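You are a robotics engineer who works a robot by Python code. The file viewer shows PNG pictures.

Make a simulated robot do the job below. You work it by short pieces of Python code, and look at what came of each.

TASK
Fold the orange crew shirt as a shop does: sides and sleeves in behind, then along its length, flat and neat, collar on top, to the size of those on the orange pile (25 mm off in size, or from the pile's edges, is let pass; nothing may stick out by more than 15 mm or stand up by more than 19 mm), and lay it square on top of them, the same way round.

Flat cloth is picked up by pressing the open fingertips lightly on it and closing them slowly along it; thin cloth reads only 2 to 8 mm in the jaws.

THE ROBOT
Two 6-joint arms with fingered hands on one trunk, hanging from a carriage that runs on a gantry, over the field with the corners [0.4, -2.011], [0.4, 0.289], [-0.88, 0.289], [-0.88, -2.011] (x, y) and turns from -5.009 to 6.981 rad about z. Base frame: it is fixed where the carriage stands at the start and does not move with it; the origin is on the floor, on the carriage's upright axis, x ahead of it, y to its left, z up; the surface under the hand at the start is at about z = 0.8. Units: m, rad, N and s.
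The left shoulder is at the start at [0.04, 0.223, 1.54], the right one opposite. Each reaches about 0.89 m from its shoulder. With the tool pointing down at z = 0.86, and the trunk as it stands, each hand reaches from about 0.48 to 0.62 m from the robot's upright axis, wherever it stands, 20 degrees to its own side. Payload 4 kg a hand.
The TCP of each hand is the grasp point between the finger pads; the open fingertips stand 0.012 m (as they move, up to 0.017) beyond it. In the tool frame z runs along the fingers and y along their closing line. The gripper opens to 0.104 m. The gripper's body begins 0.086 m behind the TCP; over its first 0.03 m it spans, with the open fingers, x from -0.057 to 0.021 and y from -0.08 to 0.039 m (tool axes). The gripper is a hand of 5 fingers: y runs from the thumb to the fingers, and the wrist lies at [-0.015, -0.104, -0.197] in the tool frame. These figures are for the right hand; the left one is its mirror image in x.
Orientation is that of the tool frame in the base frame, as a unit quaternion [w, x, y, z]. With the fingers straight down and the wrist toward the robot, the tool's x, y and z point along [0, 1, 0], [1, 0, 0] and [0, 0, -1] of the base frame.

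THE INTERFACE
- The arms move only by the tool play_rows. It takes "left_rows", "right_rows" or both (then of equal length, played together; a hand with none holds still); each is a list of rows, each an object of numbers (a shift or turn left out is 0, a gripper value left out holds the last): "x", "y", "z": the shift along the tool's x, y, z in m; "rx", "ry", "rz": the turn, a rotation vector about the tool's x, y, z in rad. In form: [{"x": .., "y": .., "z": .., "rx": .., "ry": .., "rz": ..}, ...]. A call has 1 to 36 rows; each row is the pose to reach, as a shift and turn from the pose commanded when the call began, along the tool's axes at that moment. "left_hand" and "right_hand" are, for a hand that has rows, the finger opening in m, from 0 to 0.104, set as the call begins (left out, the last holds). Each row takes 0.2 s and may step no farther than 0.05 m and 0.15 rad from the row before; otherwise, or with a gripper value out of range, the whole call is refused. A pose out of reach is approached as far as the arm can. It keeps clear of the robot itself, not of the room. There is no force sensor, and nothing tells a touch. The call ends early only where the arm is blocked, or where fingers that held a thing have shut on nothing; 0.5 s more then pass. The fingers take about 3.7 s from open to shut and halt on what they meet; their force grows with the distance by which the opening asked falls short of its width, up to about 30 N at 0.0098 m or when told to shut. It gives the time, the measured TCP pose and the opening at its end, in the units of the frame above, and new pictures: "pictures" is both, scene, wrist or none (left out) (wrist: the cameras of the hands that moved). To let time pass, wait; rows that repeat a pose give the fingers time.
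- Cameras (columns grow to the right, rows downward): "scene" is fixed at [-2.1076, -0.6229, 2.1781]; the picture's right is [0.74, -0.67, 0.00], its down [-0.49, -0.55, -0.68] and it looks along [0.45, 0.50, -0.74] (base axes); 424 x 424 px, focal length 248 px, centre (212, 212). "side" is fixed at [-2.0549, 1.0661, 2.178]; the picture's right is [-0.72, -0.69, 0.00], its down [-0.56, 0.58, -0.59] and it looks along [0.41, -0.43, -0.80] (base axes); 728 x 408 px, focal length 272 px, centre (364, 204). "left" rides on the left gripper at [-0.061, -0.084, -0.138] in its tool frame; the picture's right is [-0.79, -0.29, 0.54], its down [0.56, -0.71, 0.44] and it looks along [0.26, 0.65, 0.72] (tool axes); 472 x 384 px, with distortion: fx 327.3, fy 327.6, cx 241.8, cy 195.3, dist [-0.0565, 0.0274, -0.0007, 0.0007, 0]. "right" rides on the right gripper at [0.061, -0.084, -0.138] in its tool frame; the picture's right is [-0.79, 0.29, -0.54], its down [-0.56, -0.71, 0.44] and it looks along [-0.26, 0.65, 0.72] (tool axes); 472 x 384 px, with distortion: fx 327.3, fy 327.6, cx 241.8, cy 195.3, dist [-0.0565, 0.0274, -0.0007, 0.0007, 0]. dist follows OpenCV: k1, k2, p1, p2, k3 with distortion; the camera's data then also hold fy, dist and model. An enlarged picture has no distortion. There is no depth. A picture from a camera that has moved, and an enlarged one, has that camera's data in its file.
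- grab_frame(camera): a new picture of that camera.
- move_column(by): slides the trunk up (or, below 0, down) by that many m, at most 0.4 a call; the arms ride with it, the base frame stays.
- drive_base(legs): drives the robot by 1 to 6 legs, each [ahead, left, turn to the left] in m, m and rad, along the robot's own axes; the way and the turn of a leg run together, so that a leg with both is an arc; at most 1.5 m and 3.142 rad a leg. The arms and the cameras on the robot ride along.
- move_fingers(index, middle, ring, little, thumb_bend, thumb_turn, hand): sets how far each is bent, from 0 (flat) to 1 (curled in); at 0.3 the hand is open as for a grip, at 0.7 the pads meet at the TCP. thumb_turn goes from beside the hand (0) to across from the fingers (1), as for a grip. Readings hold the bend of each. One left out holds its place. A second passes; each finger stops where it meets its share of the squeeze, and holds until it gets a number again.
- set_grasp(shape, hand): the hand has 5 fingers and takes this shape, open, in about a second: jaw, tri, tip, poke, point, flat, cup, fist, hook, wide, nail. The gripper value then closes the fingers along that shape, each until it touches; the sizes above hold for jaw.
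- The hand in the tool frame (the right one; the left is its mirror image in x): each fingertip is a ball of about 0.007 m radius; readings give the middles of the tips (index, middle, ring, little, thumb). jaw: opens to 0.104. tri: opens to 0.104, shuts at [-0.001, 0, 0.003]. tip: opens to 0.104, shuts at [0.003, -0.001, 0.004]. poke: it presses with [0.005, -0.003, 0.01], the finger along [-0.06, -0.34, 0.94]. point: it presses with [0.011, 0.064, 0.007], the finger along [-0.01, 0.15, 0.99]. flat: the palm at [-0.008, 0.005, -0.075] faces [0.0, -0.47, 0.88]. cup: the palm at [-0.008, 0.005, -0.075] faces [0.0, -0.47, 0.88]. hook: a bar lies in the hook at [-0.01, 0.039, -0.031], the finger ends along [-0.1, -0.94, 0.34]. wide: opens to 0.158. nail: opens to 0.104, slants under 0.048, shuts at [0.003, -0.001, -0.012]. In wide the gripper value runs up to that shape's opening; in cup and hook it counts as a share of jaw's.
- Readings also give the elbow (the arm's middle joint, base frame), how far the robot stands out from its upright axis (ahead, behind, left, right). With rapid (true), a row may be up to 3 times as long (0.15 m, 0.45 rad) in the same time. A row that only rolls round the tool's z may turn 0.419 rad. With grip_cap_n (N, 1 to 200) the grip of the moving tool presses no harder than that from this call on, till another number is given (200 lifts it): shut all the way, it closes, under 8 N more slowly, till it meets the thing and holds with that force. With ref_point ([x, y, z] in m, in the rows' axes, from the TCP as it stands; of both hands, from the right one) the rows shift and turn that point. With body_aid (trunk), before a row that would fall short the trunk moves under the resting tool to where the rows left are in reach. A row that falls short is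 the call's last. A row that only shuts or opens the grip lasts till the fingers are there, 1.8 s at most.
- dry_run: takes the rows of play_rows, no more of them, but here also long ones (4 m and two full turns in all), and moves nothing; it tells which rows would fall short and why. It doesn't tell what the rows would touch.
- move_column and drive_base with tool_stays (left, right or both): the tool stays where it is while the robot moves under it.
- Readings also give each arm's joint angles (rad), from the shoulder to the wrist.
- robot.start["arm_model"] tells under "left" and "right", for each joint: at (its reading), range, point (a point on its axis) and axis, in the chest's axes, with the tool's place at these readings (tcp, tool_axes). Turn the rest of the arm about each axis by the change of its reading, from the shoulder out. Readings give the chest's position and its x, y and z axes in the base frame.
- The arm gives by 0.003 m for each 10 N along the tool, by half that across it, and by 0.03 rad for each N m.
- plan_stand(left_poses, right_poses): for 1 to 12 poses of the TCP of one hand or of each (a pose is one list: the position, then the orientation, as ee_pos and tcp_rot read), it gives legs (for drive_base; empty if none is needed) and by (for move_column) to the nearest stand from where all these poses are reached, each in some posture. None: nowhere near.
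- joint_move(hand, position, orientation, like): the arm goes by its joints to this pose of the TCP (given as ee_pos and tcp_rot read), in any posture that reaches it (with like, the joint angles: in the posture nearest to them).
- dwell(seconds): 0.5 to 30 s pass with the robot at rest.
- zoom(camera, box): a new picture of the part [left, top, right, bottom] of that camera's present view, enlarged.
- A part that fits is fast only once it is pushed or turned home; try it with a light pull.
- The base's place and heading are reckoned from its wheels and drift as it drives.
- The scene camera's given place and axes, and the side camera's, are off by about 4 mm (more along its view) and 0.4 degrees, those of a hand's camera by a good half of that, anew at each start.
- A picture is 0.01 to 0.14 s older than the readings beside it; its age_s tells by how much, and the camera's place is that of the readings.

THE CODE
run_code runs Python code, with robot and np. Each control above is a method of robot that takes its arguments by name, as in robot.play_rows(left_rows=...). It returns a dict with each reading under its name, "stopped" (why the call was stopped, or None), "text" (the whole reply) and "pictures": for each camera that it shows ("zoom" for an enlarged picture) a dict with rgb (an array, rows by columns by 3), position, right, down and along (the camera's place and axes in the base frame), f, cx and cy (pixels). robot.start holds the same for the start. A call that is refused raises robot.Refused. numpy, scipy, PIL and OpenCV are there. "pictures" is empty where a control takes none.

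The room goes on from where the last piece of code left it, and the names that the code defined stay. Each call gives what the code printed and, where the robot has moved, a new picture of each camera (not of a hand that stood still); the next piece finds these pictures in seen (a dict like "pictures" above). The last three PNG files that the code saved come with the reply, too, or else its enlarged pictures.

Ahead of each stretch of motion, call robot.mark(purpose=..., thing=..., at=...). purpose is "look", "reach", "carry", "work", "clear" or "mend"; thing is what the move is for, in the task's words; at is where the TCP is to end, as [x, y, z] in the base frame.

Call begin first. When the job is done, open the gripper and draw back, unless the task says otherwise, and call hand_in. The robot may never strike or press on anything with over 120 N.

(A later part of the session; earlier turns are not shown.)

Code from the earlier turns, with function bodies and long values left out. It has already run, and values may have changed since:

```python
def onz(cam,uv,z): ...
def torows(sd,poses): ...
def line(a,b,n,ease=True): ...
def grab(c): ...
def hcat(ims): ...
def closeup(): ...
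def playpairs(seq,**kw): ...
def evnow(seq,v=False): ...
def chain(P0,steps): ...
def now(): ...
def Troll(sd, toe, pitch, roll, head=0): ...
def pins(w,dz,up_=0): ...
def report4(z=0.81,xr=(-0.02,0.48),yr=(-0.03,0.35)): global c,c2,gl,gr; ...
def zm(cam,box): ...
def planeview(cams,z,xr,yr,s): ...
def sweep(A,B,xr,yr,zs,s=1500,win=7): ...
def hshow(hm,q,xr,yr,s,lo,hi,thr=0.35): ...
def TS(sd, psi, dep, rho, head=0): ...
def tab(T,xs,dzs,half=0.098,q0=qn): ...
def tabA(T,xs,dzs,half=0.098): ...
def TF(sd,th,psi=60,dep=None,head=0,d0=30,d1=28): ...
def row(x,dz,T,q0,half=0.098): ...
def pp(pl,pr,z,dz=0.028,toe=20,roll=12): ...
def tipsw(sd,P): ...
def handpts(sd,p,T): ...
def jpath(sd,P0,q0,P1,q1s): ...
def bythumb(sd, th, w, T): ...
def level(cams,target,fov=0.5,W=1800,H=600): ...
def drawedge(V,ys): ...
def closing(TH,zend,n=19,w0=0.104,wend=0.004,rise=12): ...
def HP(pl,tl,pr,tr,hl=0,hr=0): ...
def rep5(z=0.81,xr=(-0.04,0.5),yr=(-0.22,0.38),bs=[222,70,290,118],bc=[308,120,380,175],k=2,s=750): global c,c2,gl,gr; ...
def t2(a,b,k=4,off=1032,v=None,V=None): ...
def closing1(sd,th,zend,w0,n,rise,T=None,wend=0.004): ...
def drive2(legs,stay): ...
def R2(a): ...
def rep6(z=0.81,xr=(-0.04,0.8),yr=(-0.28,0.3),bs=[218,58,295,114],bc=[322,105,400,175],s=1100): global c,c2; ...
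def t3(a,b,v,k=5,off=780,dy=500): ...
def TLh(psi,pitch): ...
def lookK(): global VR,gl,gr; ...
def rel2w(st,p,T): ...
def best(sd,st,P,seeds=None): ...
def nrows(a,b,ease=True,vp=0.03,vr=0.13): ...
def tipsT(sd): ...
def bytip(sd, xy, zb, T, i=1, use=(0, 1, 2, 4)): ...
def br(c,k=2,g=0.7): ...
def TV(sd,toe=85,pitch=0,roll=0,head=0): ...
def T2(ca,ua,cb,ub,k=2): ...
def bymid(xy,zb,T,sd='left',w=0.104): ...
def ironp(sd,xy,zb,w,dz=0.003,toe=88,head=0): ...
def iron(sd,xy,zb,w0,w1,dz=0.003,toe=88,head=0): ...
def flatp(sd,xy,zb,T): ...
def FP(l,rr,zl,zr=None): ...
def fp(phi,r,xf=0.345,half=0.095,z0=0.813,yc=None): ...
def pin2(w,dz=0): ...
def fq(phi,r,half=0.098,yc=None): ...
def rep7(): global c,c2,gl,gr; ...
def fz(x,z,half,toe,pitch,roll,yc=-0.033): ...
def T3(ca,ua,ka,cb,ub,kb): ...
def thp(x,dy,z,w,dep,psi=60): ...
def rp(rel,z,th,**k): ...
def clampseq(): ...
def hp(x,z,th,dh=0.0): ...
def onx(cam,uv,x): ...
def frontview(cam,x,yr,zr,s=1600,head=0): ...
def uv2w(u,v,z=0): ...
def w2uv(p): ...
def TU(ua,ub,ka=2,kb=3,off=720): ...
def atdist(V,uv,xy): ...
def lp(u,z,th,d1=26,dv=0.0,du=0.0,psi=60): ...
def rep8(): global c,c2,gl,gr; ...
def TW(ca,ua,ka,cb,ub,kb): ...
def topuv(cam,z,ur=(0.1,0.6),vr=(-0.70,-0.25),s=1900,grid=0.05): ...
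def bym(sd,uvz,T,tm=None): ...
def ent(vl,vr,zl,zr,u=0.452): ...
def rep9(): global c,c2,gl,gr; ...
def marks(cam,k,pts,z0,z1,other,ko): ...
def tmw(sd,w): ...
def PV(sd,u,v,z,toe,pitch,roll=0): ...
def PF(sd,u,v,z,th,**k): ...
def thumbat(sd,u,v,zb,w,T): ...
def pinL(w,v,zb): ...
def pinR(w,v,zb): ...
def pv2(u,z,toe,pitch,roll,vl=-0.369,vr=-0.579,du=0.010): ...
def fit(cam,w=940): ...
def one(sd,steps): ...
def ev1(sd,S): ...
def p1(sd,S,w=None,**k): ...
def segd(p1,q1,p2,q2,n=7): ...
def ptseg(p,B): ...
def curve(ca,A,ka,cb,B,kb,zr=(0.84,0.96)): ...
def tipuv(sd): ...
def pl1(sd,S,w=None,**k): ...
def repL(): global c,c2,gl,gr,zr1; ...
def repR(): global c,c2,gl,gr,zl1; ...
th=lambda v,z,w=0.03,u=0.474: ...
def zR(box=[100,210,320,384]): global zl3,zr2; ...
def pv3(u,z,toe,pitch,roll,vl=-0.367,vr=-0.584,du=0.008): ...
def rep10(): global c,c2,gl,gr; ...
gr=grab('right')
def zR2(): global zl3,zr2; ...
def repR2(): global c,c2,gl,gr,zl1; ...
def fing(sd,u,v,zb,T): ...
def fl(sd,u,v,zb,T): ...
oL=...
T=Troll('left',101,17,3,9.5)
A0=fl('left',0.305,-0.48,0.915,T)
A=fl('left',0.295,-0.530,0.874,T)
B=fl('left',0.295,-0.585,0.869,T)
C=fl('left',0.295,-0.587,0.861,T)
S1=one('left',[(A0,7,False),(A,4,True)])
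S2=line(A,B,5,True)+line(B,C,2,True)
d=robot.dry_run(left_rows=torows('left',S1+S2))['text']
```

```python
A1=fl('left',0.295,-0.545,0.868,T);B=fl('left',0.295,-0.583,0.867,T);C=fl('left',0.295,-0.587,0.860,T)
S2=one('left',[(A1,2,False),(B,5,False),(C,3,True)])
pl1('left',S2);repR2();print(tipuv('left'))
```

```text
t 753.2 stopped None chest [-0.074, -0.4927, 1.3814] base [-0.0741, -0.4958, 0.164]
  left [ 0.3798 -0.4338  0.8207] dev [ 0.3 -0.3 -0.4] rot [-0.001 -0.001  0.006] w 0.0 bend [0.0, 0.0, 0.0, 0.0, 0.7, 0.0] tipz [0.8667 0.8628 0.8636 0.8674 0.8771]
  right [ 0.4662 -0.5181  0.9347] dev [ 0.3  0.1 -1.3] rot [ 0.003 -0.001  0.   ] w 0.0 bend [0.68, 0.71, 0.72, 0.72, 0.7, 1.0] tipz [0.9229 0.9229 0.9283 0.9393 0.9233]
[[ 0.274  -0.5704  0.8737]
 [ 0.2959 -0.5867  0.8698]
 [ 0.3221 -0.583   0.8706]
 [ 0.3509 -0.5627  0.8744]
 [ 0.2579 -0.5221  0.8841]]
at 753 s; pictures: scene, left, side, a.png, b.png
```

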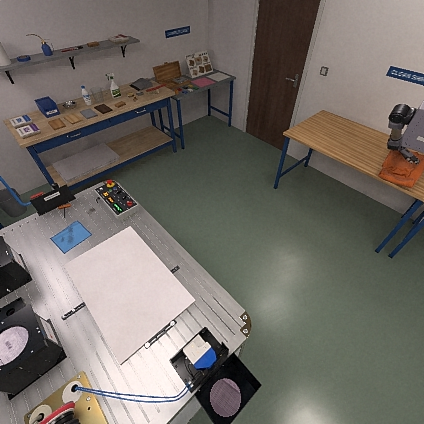

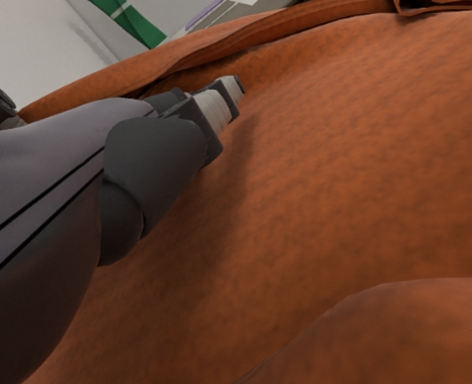

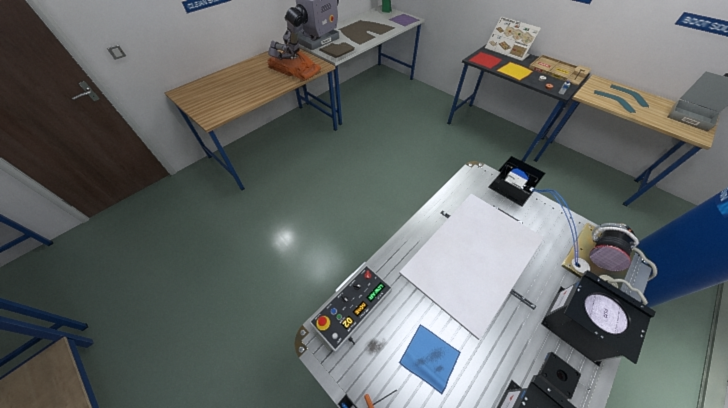

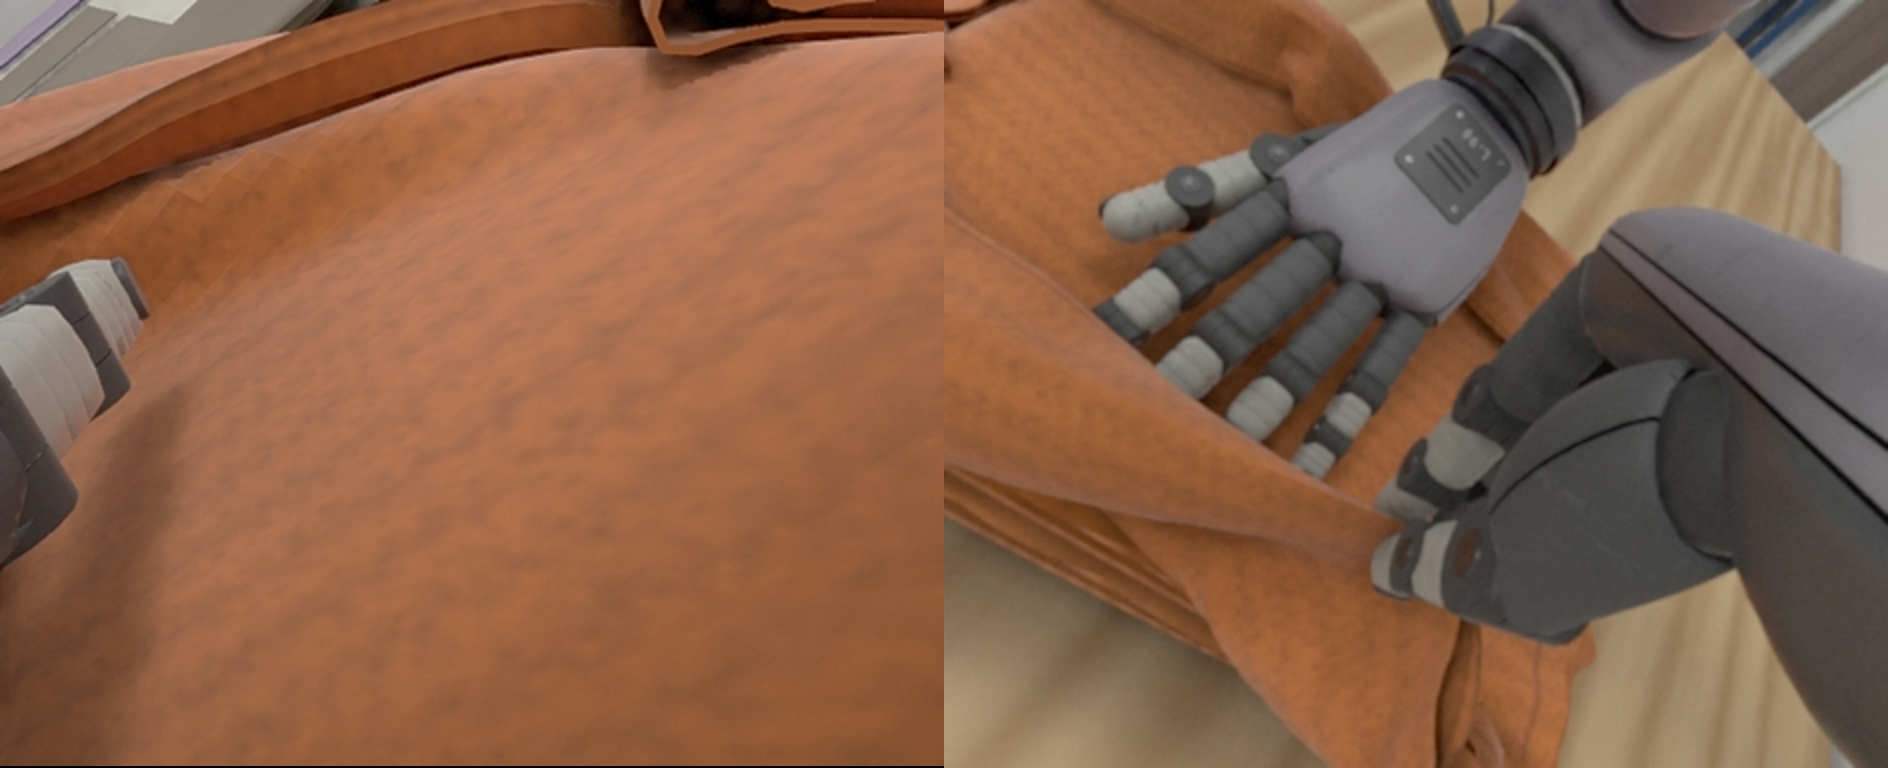

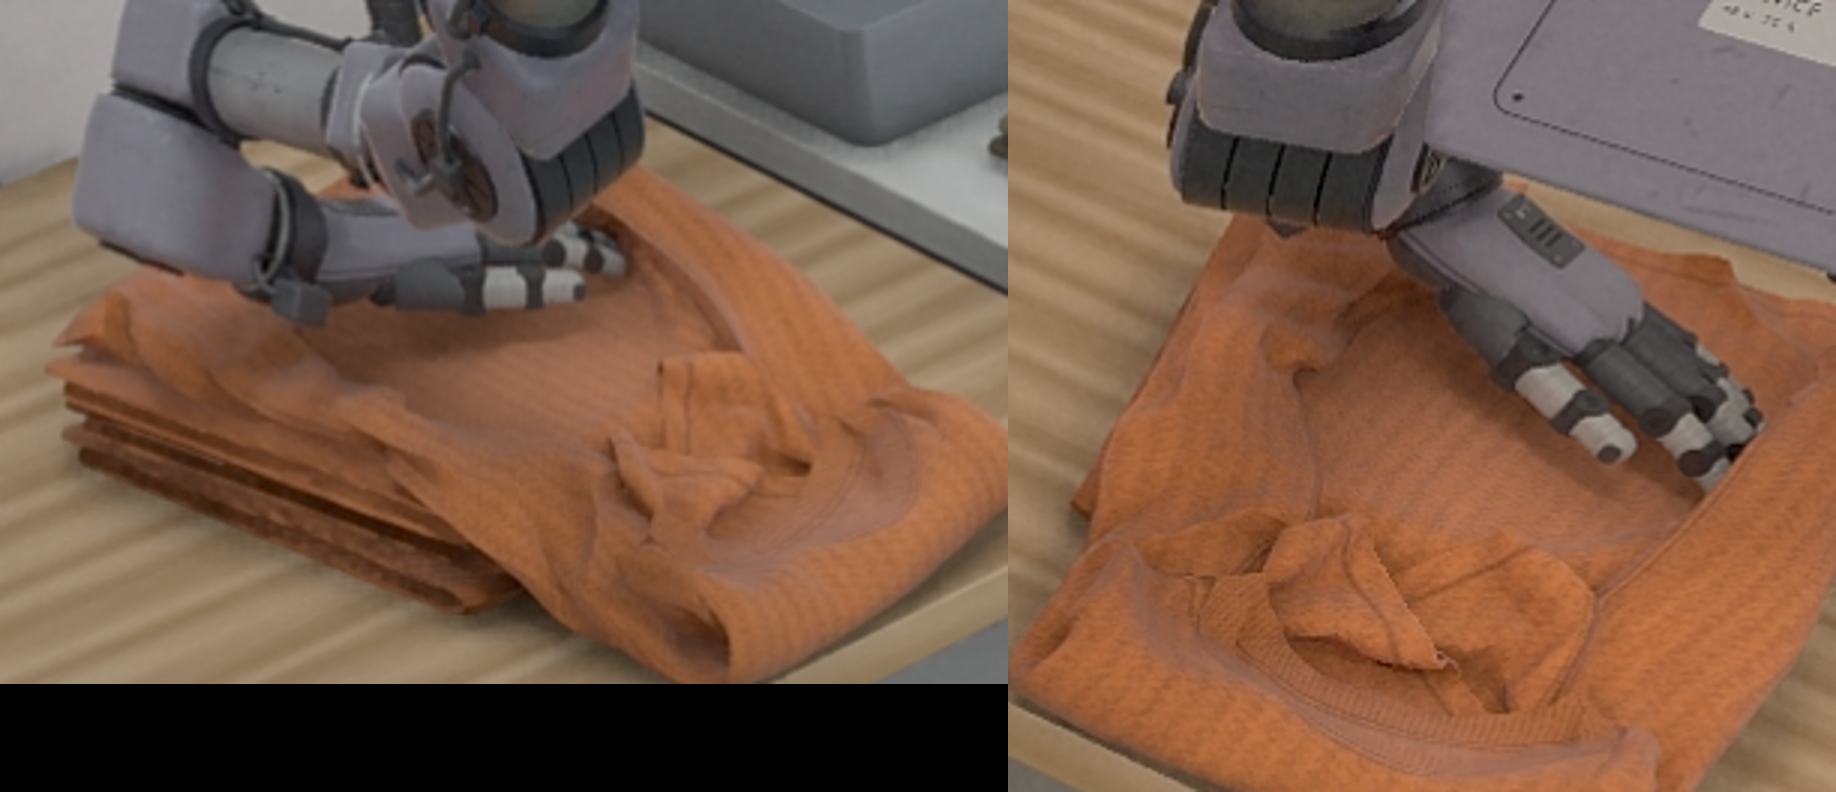

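```python
C2=fl('left',0.295,-0.587,0.857,T)
R1=PV('right',0.376,-0.562,0.929,90,-3,0);R2=PV('right',0.378,-0.540,0.913,90,-4,0)
seq=chain(now(),[((C2,R1),3,False),((C2,R2),3,True)])
evnow(seq)
robot.mark(purpose='work',thing='orange crew shirt: fold the right side in over the left fingers',at=[float(x) for x in R2[0]])
playpairs(seq);repR2();print(tipuv('left'),tipuv('right'))
```

```text
err 0.0000 margin -0.00 sv 0.076 clear -0.019
t 755.1 stopped None chest [-0.074, -0.4927, 1.3814] base [-0.0741, -0.4958, 0.164]
  left [ 0.3794 -0.4339  0.8173] dev [-0.1 -0.4 -0.8] rot [-0.003 -0.001  0.006] w 0.0 bend [0.0, 0.0, 0.0, 0.0, 0.7, 0.0] tipz [0.8634 0.8605 0.8604 0.8641 0.8738]
  right [ 0.462  -0.4696  0.9121] dev [ 0.1  0.6 -0.9] rot [ 0.01  -0.001  0.001] w 0.0 bend [0.68, 0.71, 0.72, 0.72, 0.7, 1.0] tipz [0.9002 0.9002 0.9057 0.9168 0.901 ]
[[ 0.2736 -0.5703  0.8704]
 [ 0.2957 -0.5869  0.8675]
 [ 0.3217 -0.5829  0.8674]
 [ 0.3505 -0.5627  0.8711]
 [ 0.2576 -0.522   0.8808]] [[ 0.3724 -0.5358  0.9072]
 [ 0.3886 -0.5379  0.9072]
 [ 0.4044 -0.5389  0.9127]
 [ 0.4206 -0.5379  0.9238]
 [ 0.3783 -0.5495  0.908 ]]
at 755 s; pictures: scene, right, left, side, a.png, b.png
```

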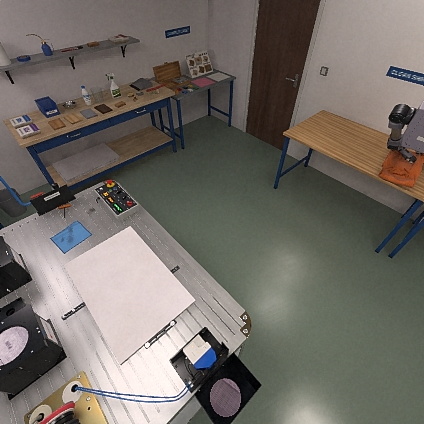

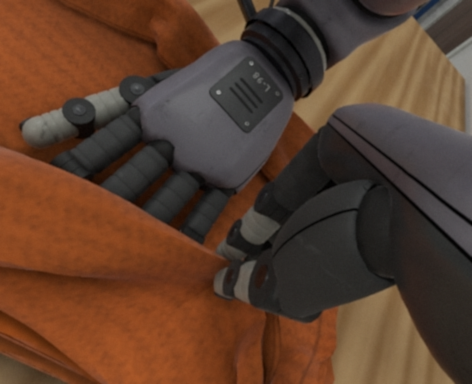

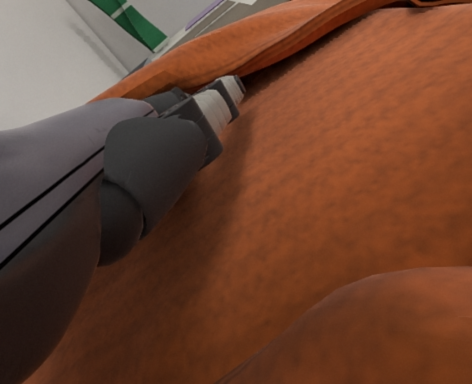

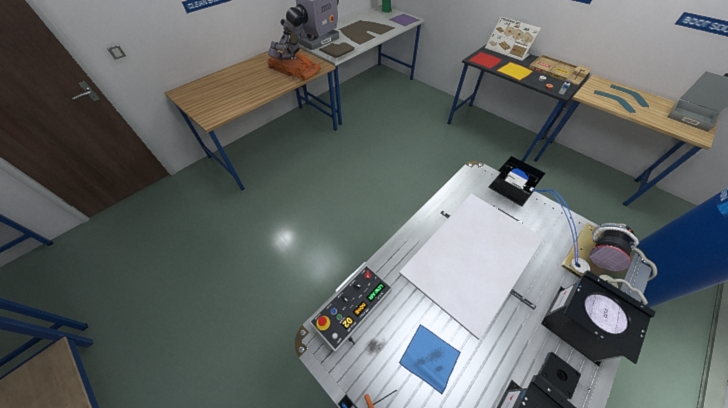

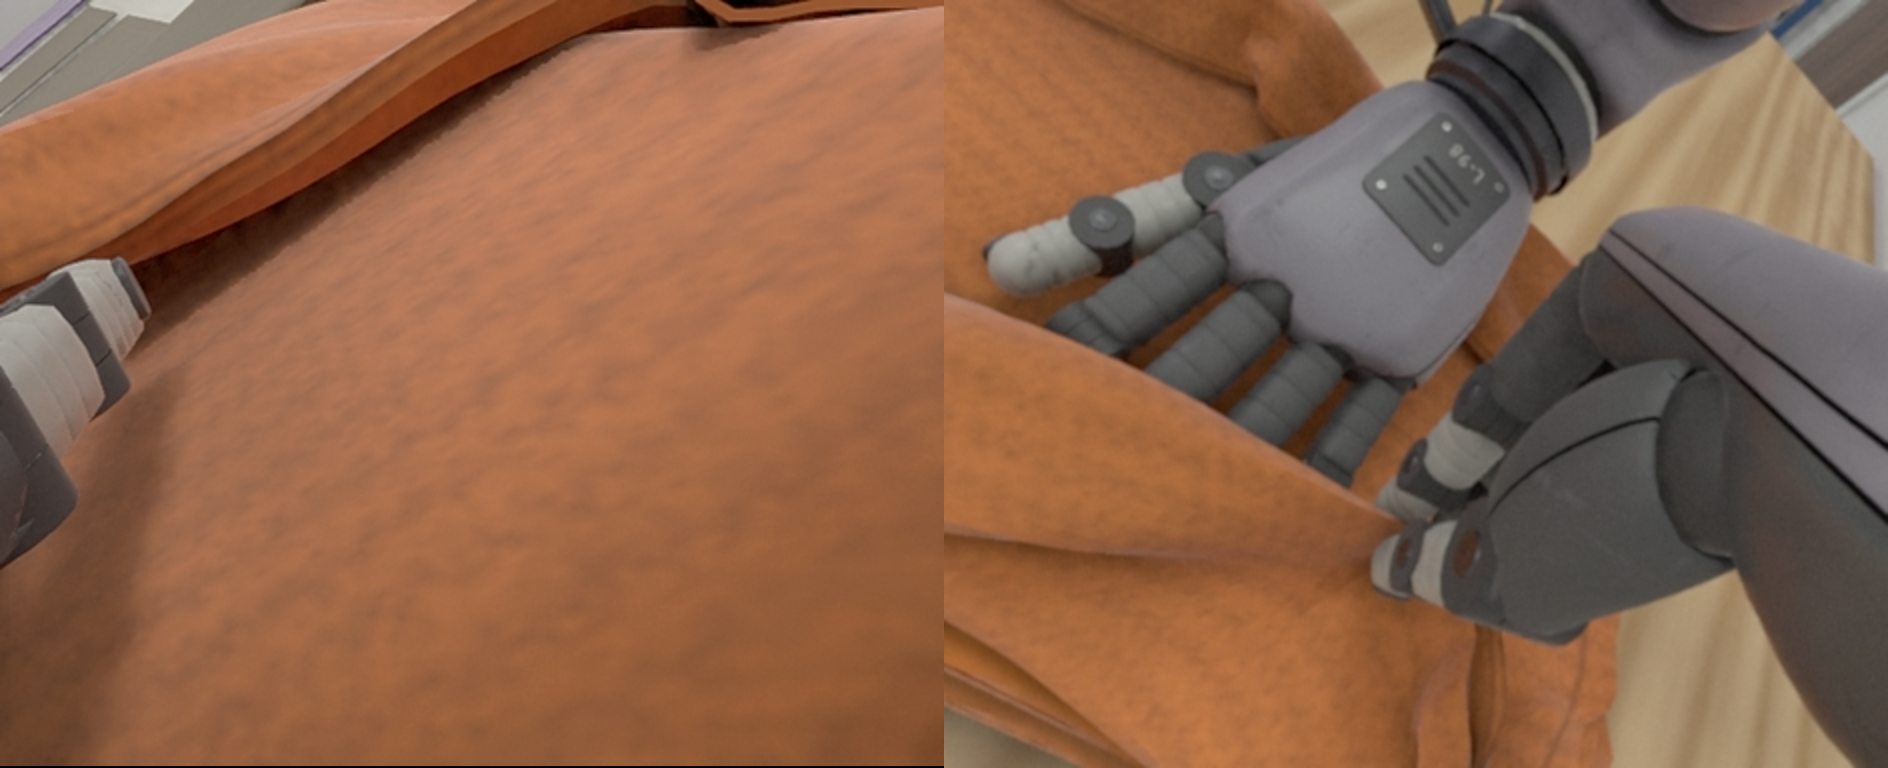

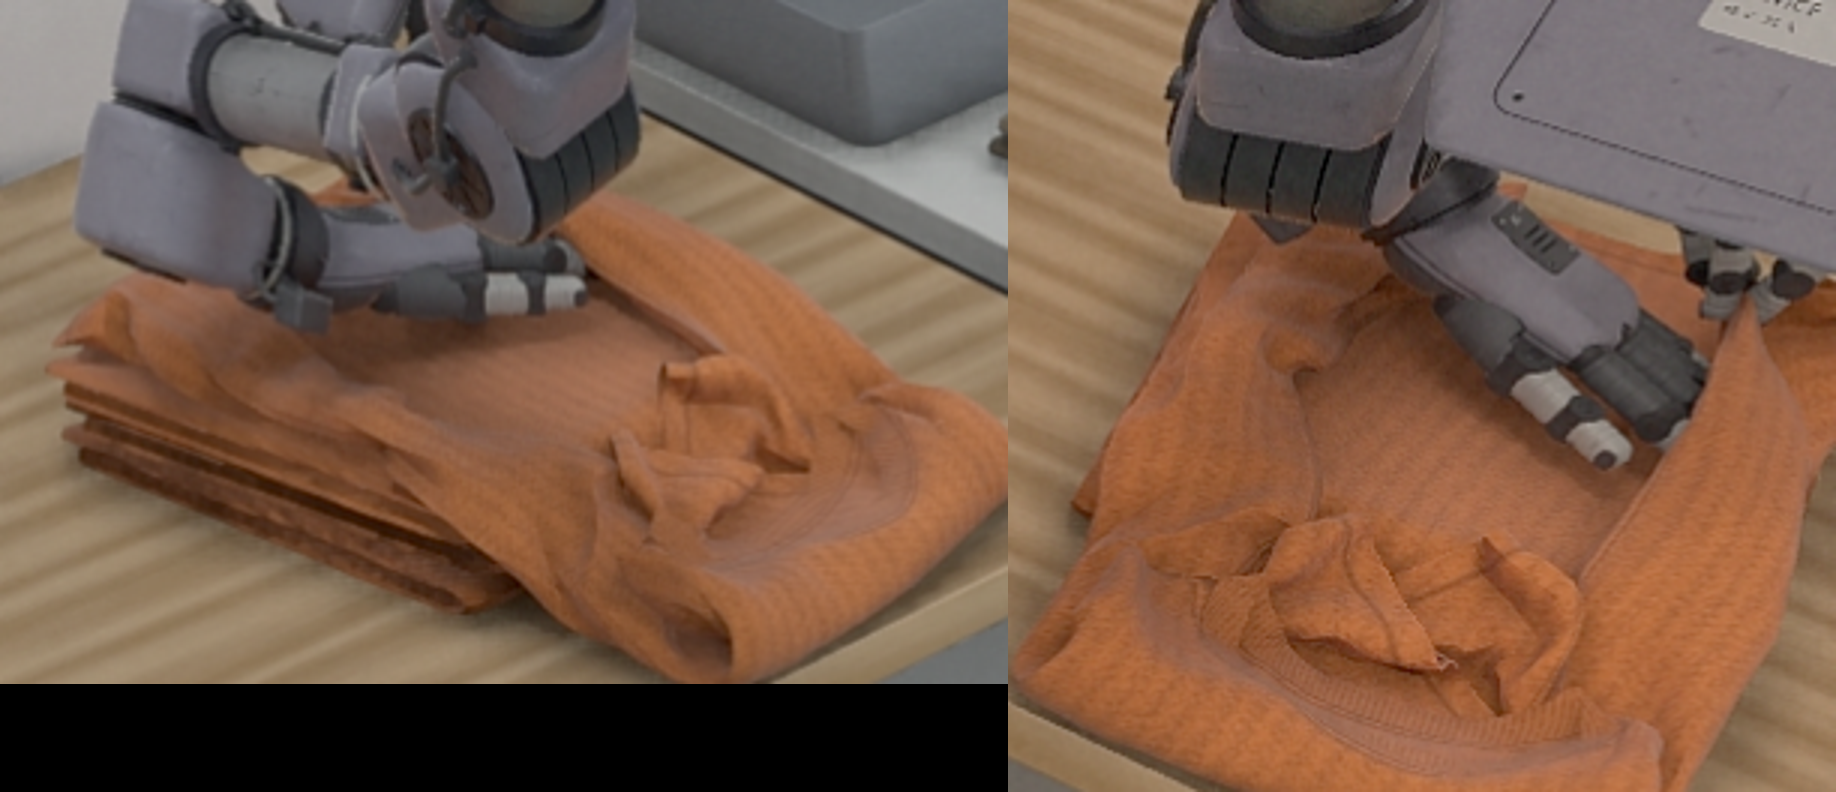

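```python
gr0=gr;z0=zm('right',[200,230,400,384])
robot.mark(purpose='reach',thing='orange crew shirt: right hem corner',at=[float(x) for x in uv2w(0.47,-0.61,0.885)])
R3=PV('right',0.379,-0.540,0.914,90,-4,0)
pl1('right',[R3,R3,R3,R3],w=0.028)
R4=PV('right',0.39,-0.545,0.95,90,-2,0);R5=PV('right',0.47,-0.60,0.965,90,6,0)
S=one('right',[(R4,3,False),(R5,5,True)]);ev1('right',S)
pl1('right',S)
repR2();z1=zm('right',[100,150,350,384]);hcat([br(z0,2),br(z1,2)]).save('c.png')
```

```text
t 756.2 stopped None chest [-0.0739, -0.4927, 1.3814] base [-0.0741, -0.4958, 0.162]
  left [ 0.3796 -0.4339  0.8175] dev [ 0.1 -0.4 -0.6] rot [-0.005 -0.001  0.006] w 0.0 bend [0.0, 0.0, 0.0, 0.0, 0.7, 0.0] tipz [0.8638 0.8601 0.8609 0.8645 0.874 ]
  right [ 0.4636 -0.4696  0.9133] dev [ 0.7  0.4 -0.7] rot [0.003 0.004 0.   ] w 0.0274 bend [0.59, 0.59, 0.6, 0.59, 0.6, 1.0] tipz [0.9001 0.9003 0.9049 0.9163 0.9052]
err 0.0001 margin 0.01 sv 0.057 clear -0.010
t 758.5 stopped None chest [-0.0739, -0.4926, 1.3813] base [-0.0741, -0.4958, 0.164]
  left [ 0.3795 -0.4338  0.8175] dev [ 0.  -0.3 -0.6] rot [-0.003 -0.001  0.004] w 0.0 bend [0.0, 0.0, 0.0, 0.0, 0.7, 0.0] tipz [0.8636 0.8599 0.8605 0.8644 0.8739]
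  right [ 0.5626 -0.5143  0.964 ] dev [ 0.  -0.1 -1. ] rot [ 0.006  0.002 -0.005] w 0.0271 bend [0.6, 0.59, 0.6, 0.59, 0.6, 1.0] tipz [0.9546 0.9549 0.9594 0.9708 0.952 ]
at 759 s; pictures: scene, right, side, a.png, b.png, c.png
```

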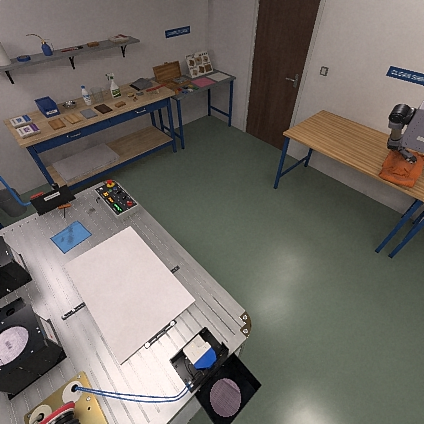

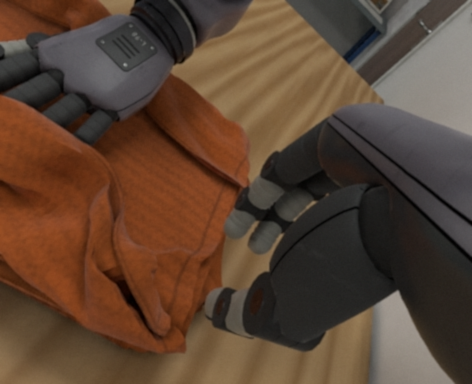

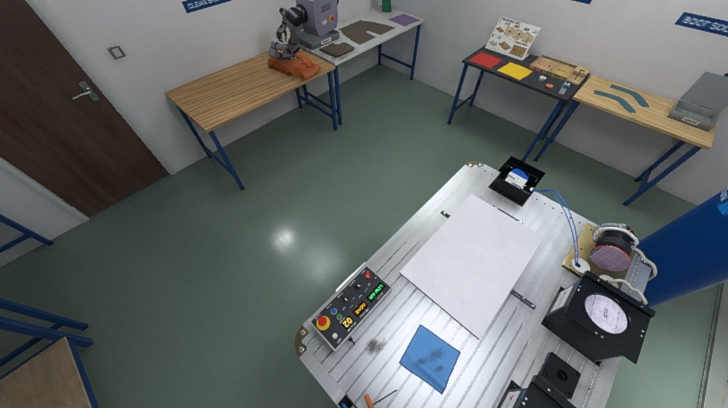

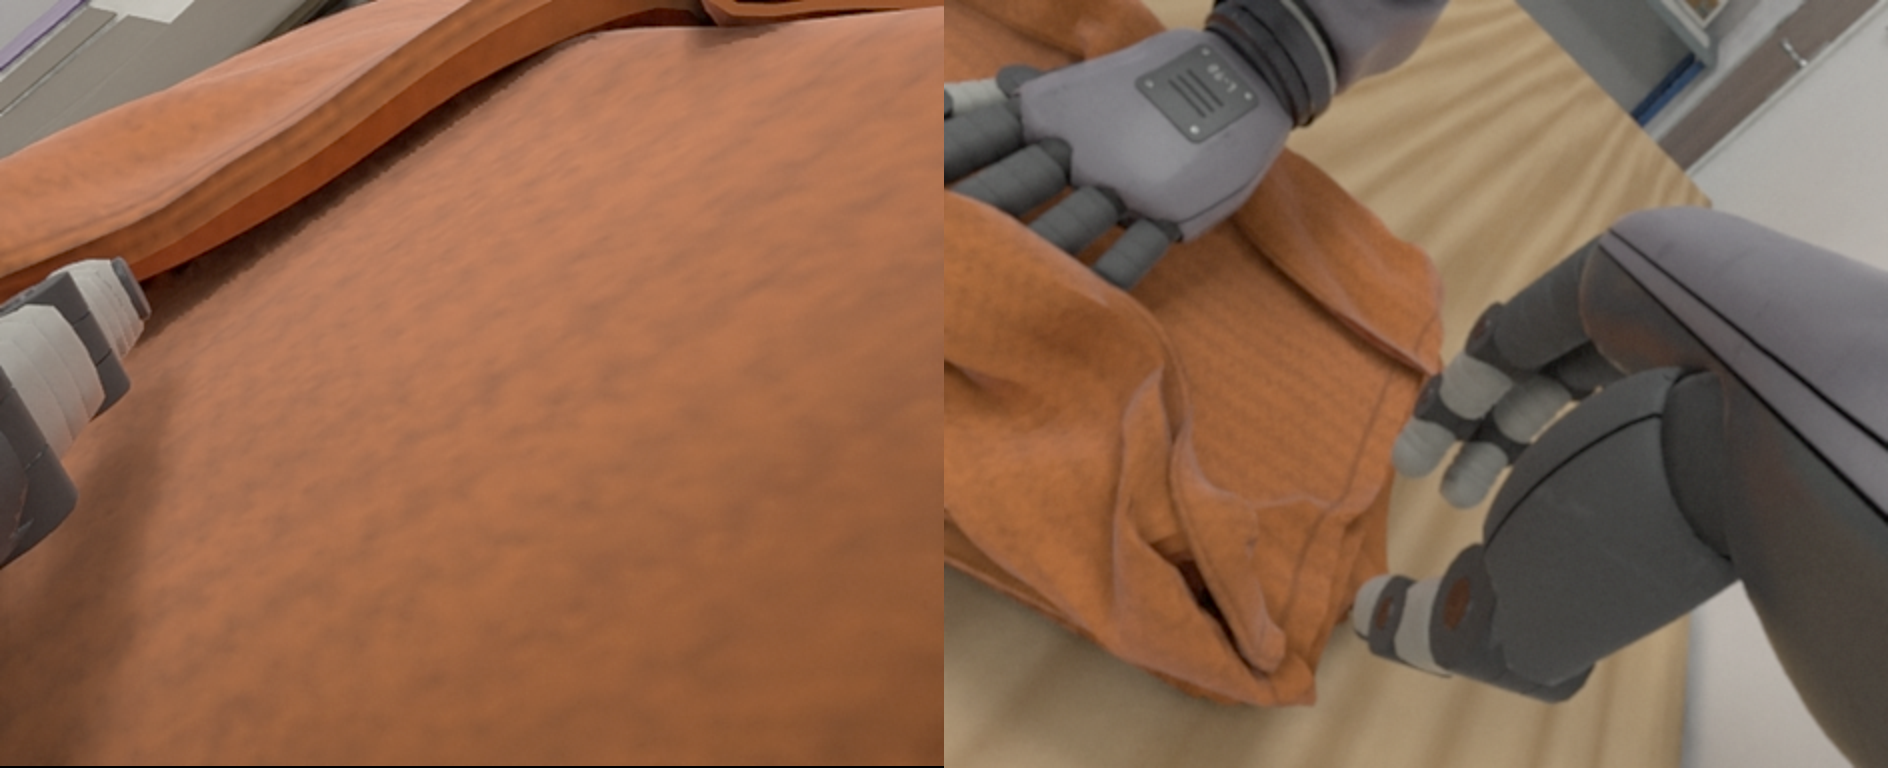

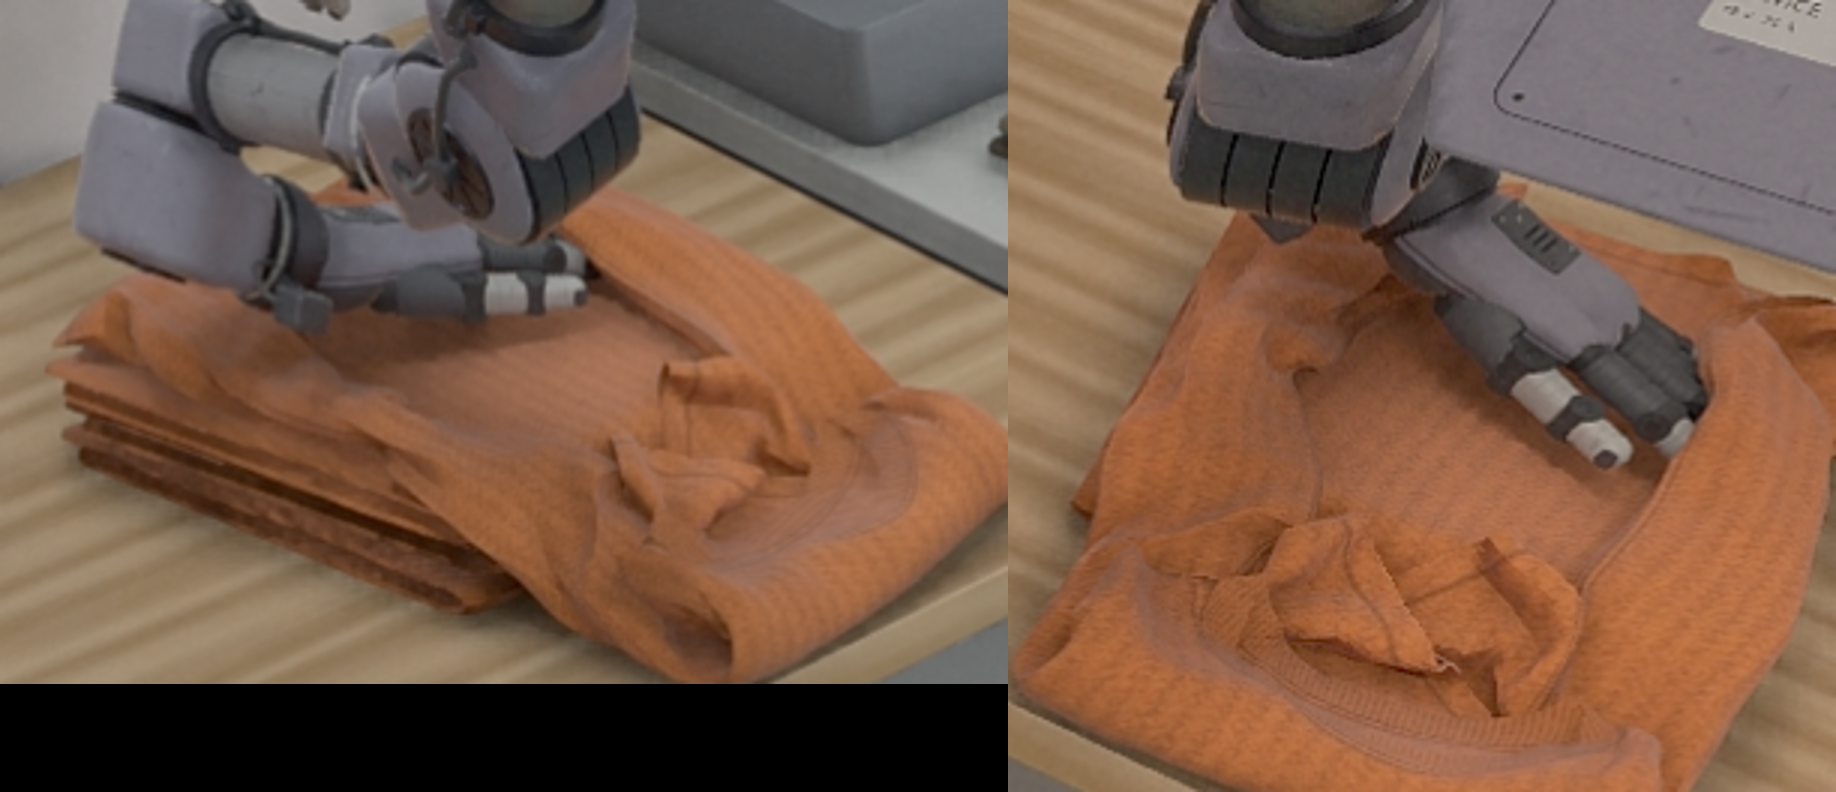

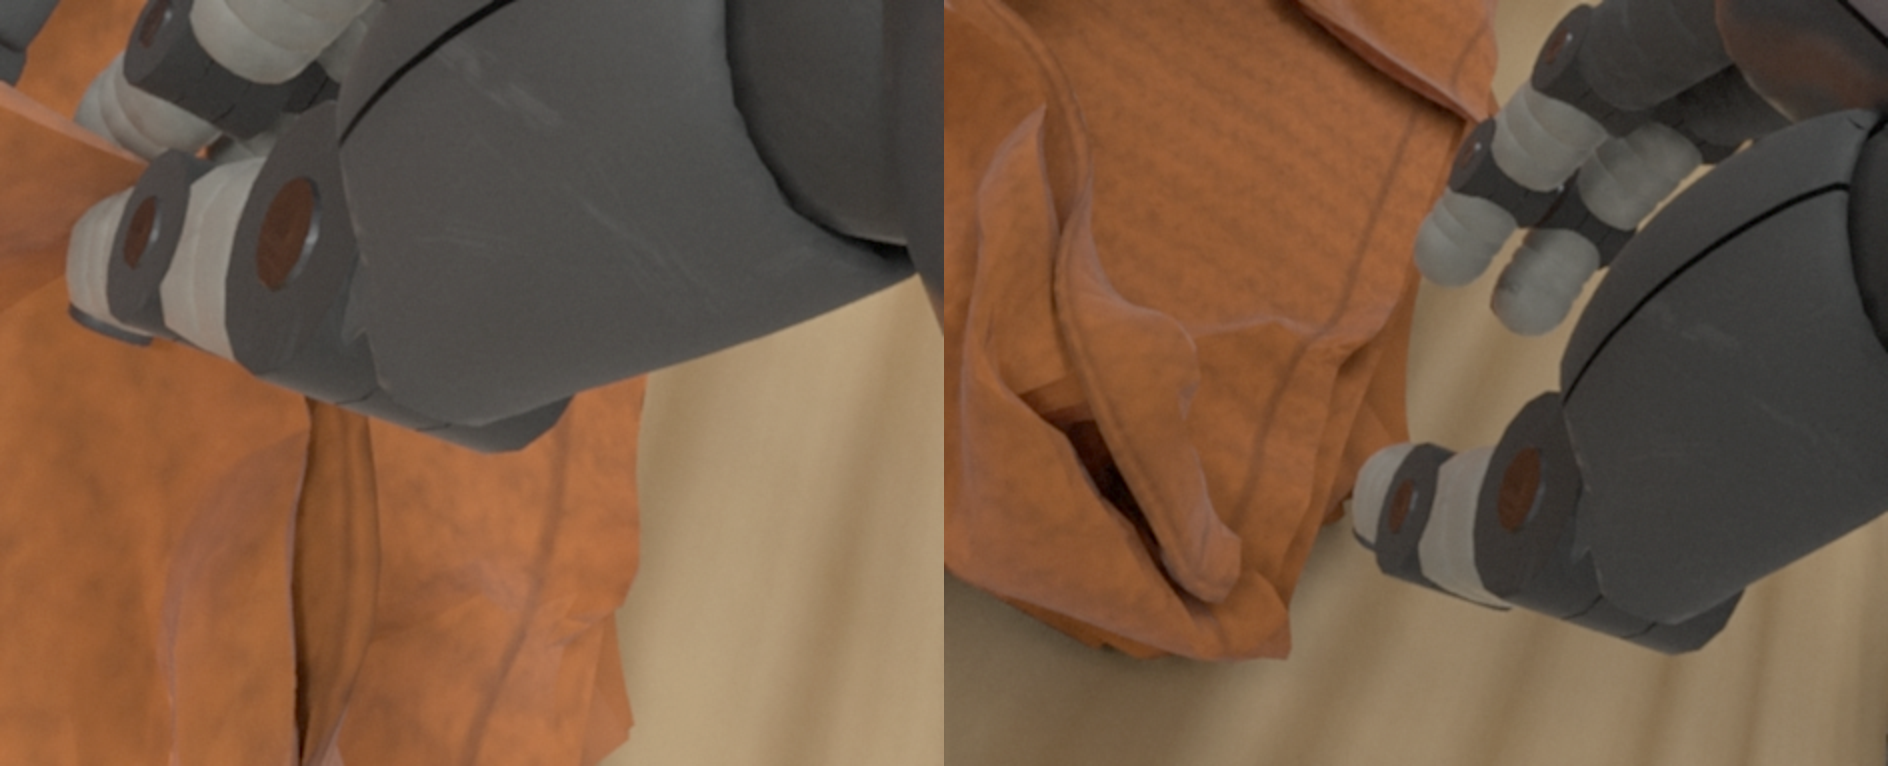

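```python
gA=gr;zA=zm('right',[70,200,230,370])
br(zA,3).save('a.png')
for z in (0.86,0.87,0.88,0.89,0.90):print(z,w2uv(onz(z1,np.array([1212-944,590])/2,z)).round(3),w2uv(onz(z1,np.array([1288-944,655])/2,z)).round(3))
hcat([topuv(gr,0.862,ur=(0.3,0.56),vr=(-0.70,-0.42),s=3200),topuv(gr,0.885,ur=(0.3,0.56),vr=(-0.70,-0.42),s=3200)]).save('b.png');print(zA['rgb'].shape)
```

```text
0.86 [ 0.479 -0.61   0.86 ] [ 0.501 -0.615  0.86 ]
0.87 [ 0.476 -0.614  0.87 ] [ 0.497 -0.618  0.87 ]
0.88 [ 0.473 -0.617  0.88 ] [ 0.493 -0.622  0.88 ]
0.89 [ 0.47  -0.621  0.89 ] [ 0.489 -0.625  0.89 ]
0.9 [ 0.467 -0.625  0.9  ] [ 0.485 -0.629  0.9  ]
(383, 472, 3)
at 759 s; pictures: a.png, b.png
```

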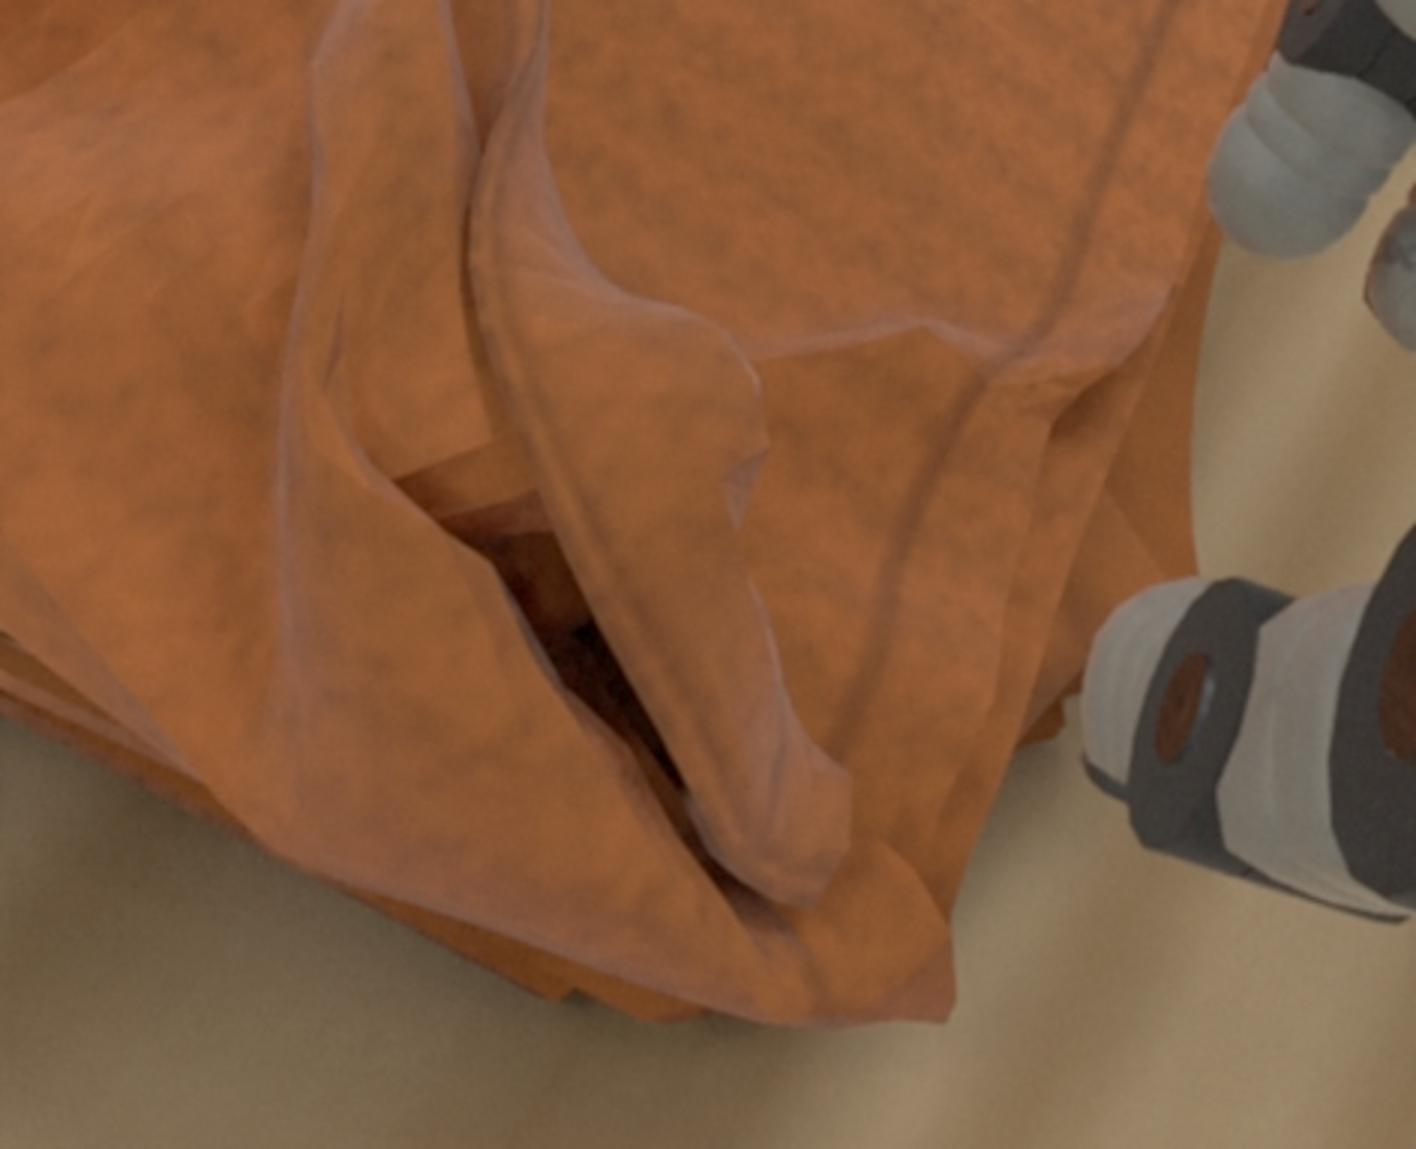

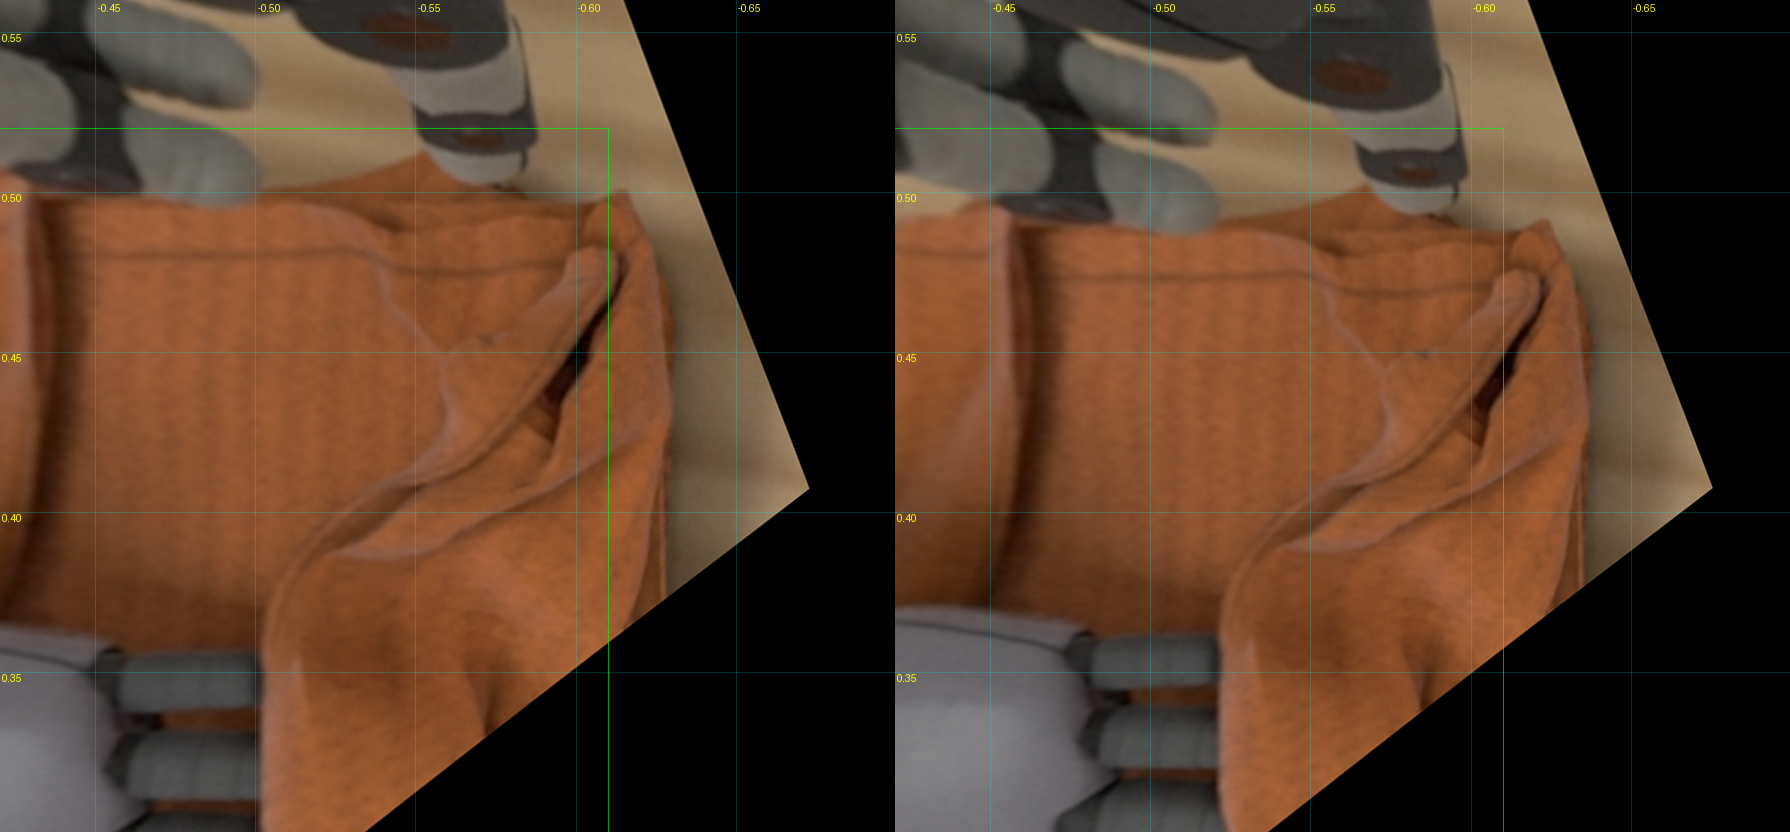

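```python
for toe,pt,ro in ((52,5,0),(55,10,0),(60,5,0)):
    P=PV('right',0.458,-0.605,0.93,toe,pt,ro);G=PV('right',0.458,-0.605,0.875,toe,pt,ro)
    ev1('right',one('right',[(P,6,True),(G,3,True)]))
P=PV('right',0.455,-0.607,0.928,53,6,0)
S=one('right',[(P,7,True)])
pl1('right',S,w=0.034)
gB=grab('right');zB=zm('right',[110,200,290,370])
hcat([br(zA,2),br(zB,2)]).save('a.png');br(gB,3).save('b.png');print(tipuv('right'))
```

```text
err 0.0000 margin 0.01 sv 0.068 clear 0.082
err 0.0000 margin 0.01 sv 0.068 clear 0.082
err 0.0000 margin 0.01 sv 0.066 clear 0.082
t 760.6 stopped None chest [-0.0738, -0.4927, 1.3814] base [-0.0741, -0.4958, 0.164]
  left [ 0.3796 -0.4338  0.8174] dev [ 0.1 -0.3 -0.7] rot [-0.003 -0.001  0.006] w 0.0 bend [0.0, 0.0, 0.0, 0.0, 0.7, 0.0] tipz [0.8635 0.8606 0.8604 0.8642 0.8739]
  right [ 0.5492 -0.5234  0.9274] dev [ 0.3  0.2 -0.6] rot [ 0.006  0.008 -0.003] w 0.0331 bend [0.57, 0.57, 0.57, 0.57, 0.57, 1.0] tipz [0.9188 0.9197 0.9222 0.9348 0.9144]
[[ 0.4635 -0.5829  0.9258]
 [ 0.4787 -0.5931  0.9267]
 [ 0.4929 -0.6048  0.9292]
 [ 0.508  -0.6172  0.9418]
 [ 0.4399 -0.6269  0.9214]]
at 761 s; pictures: scene, right, side, a.png, b.png
```

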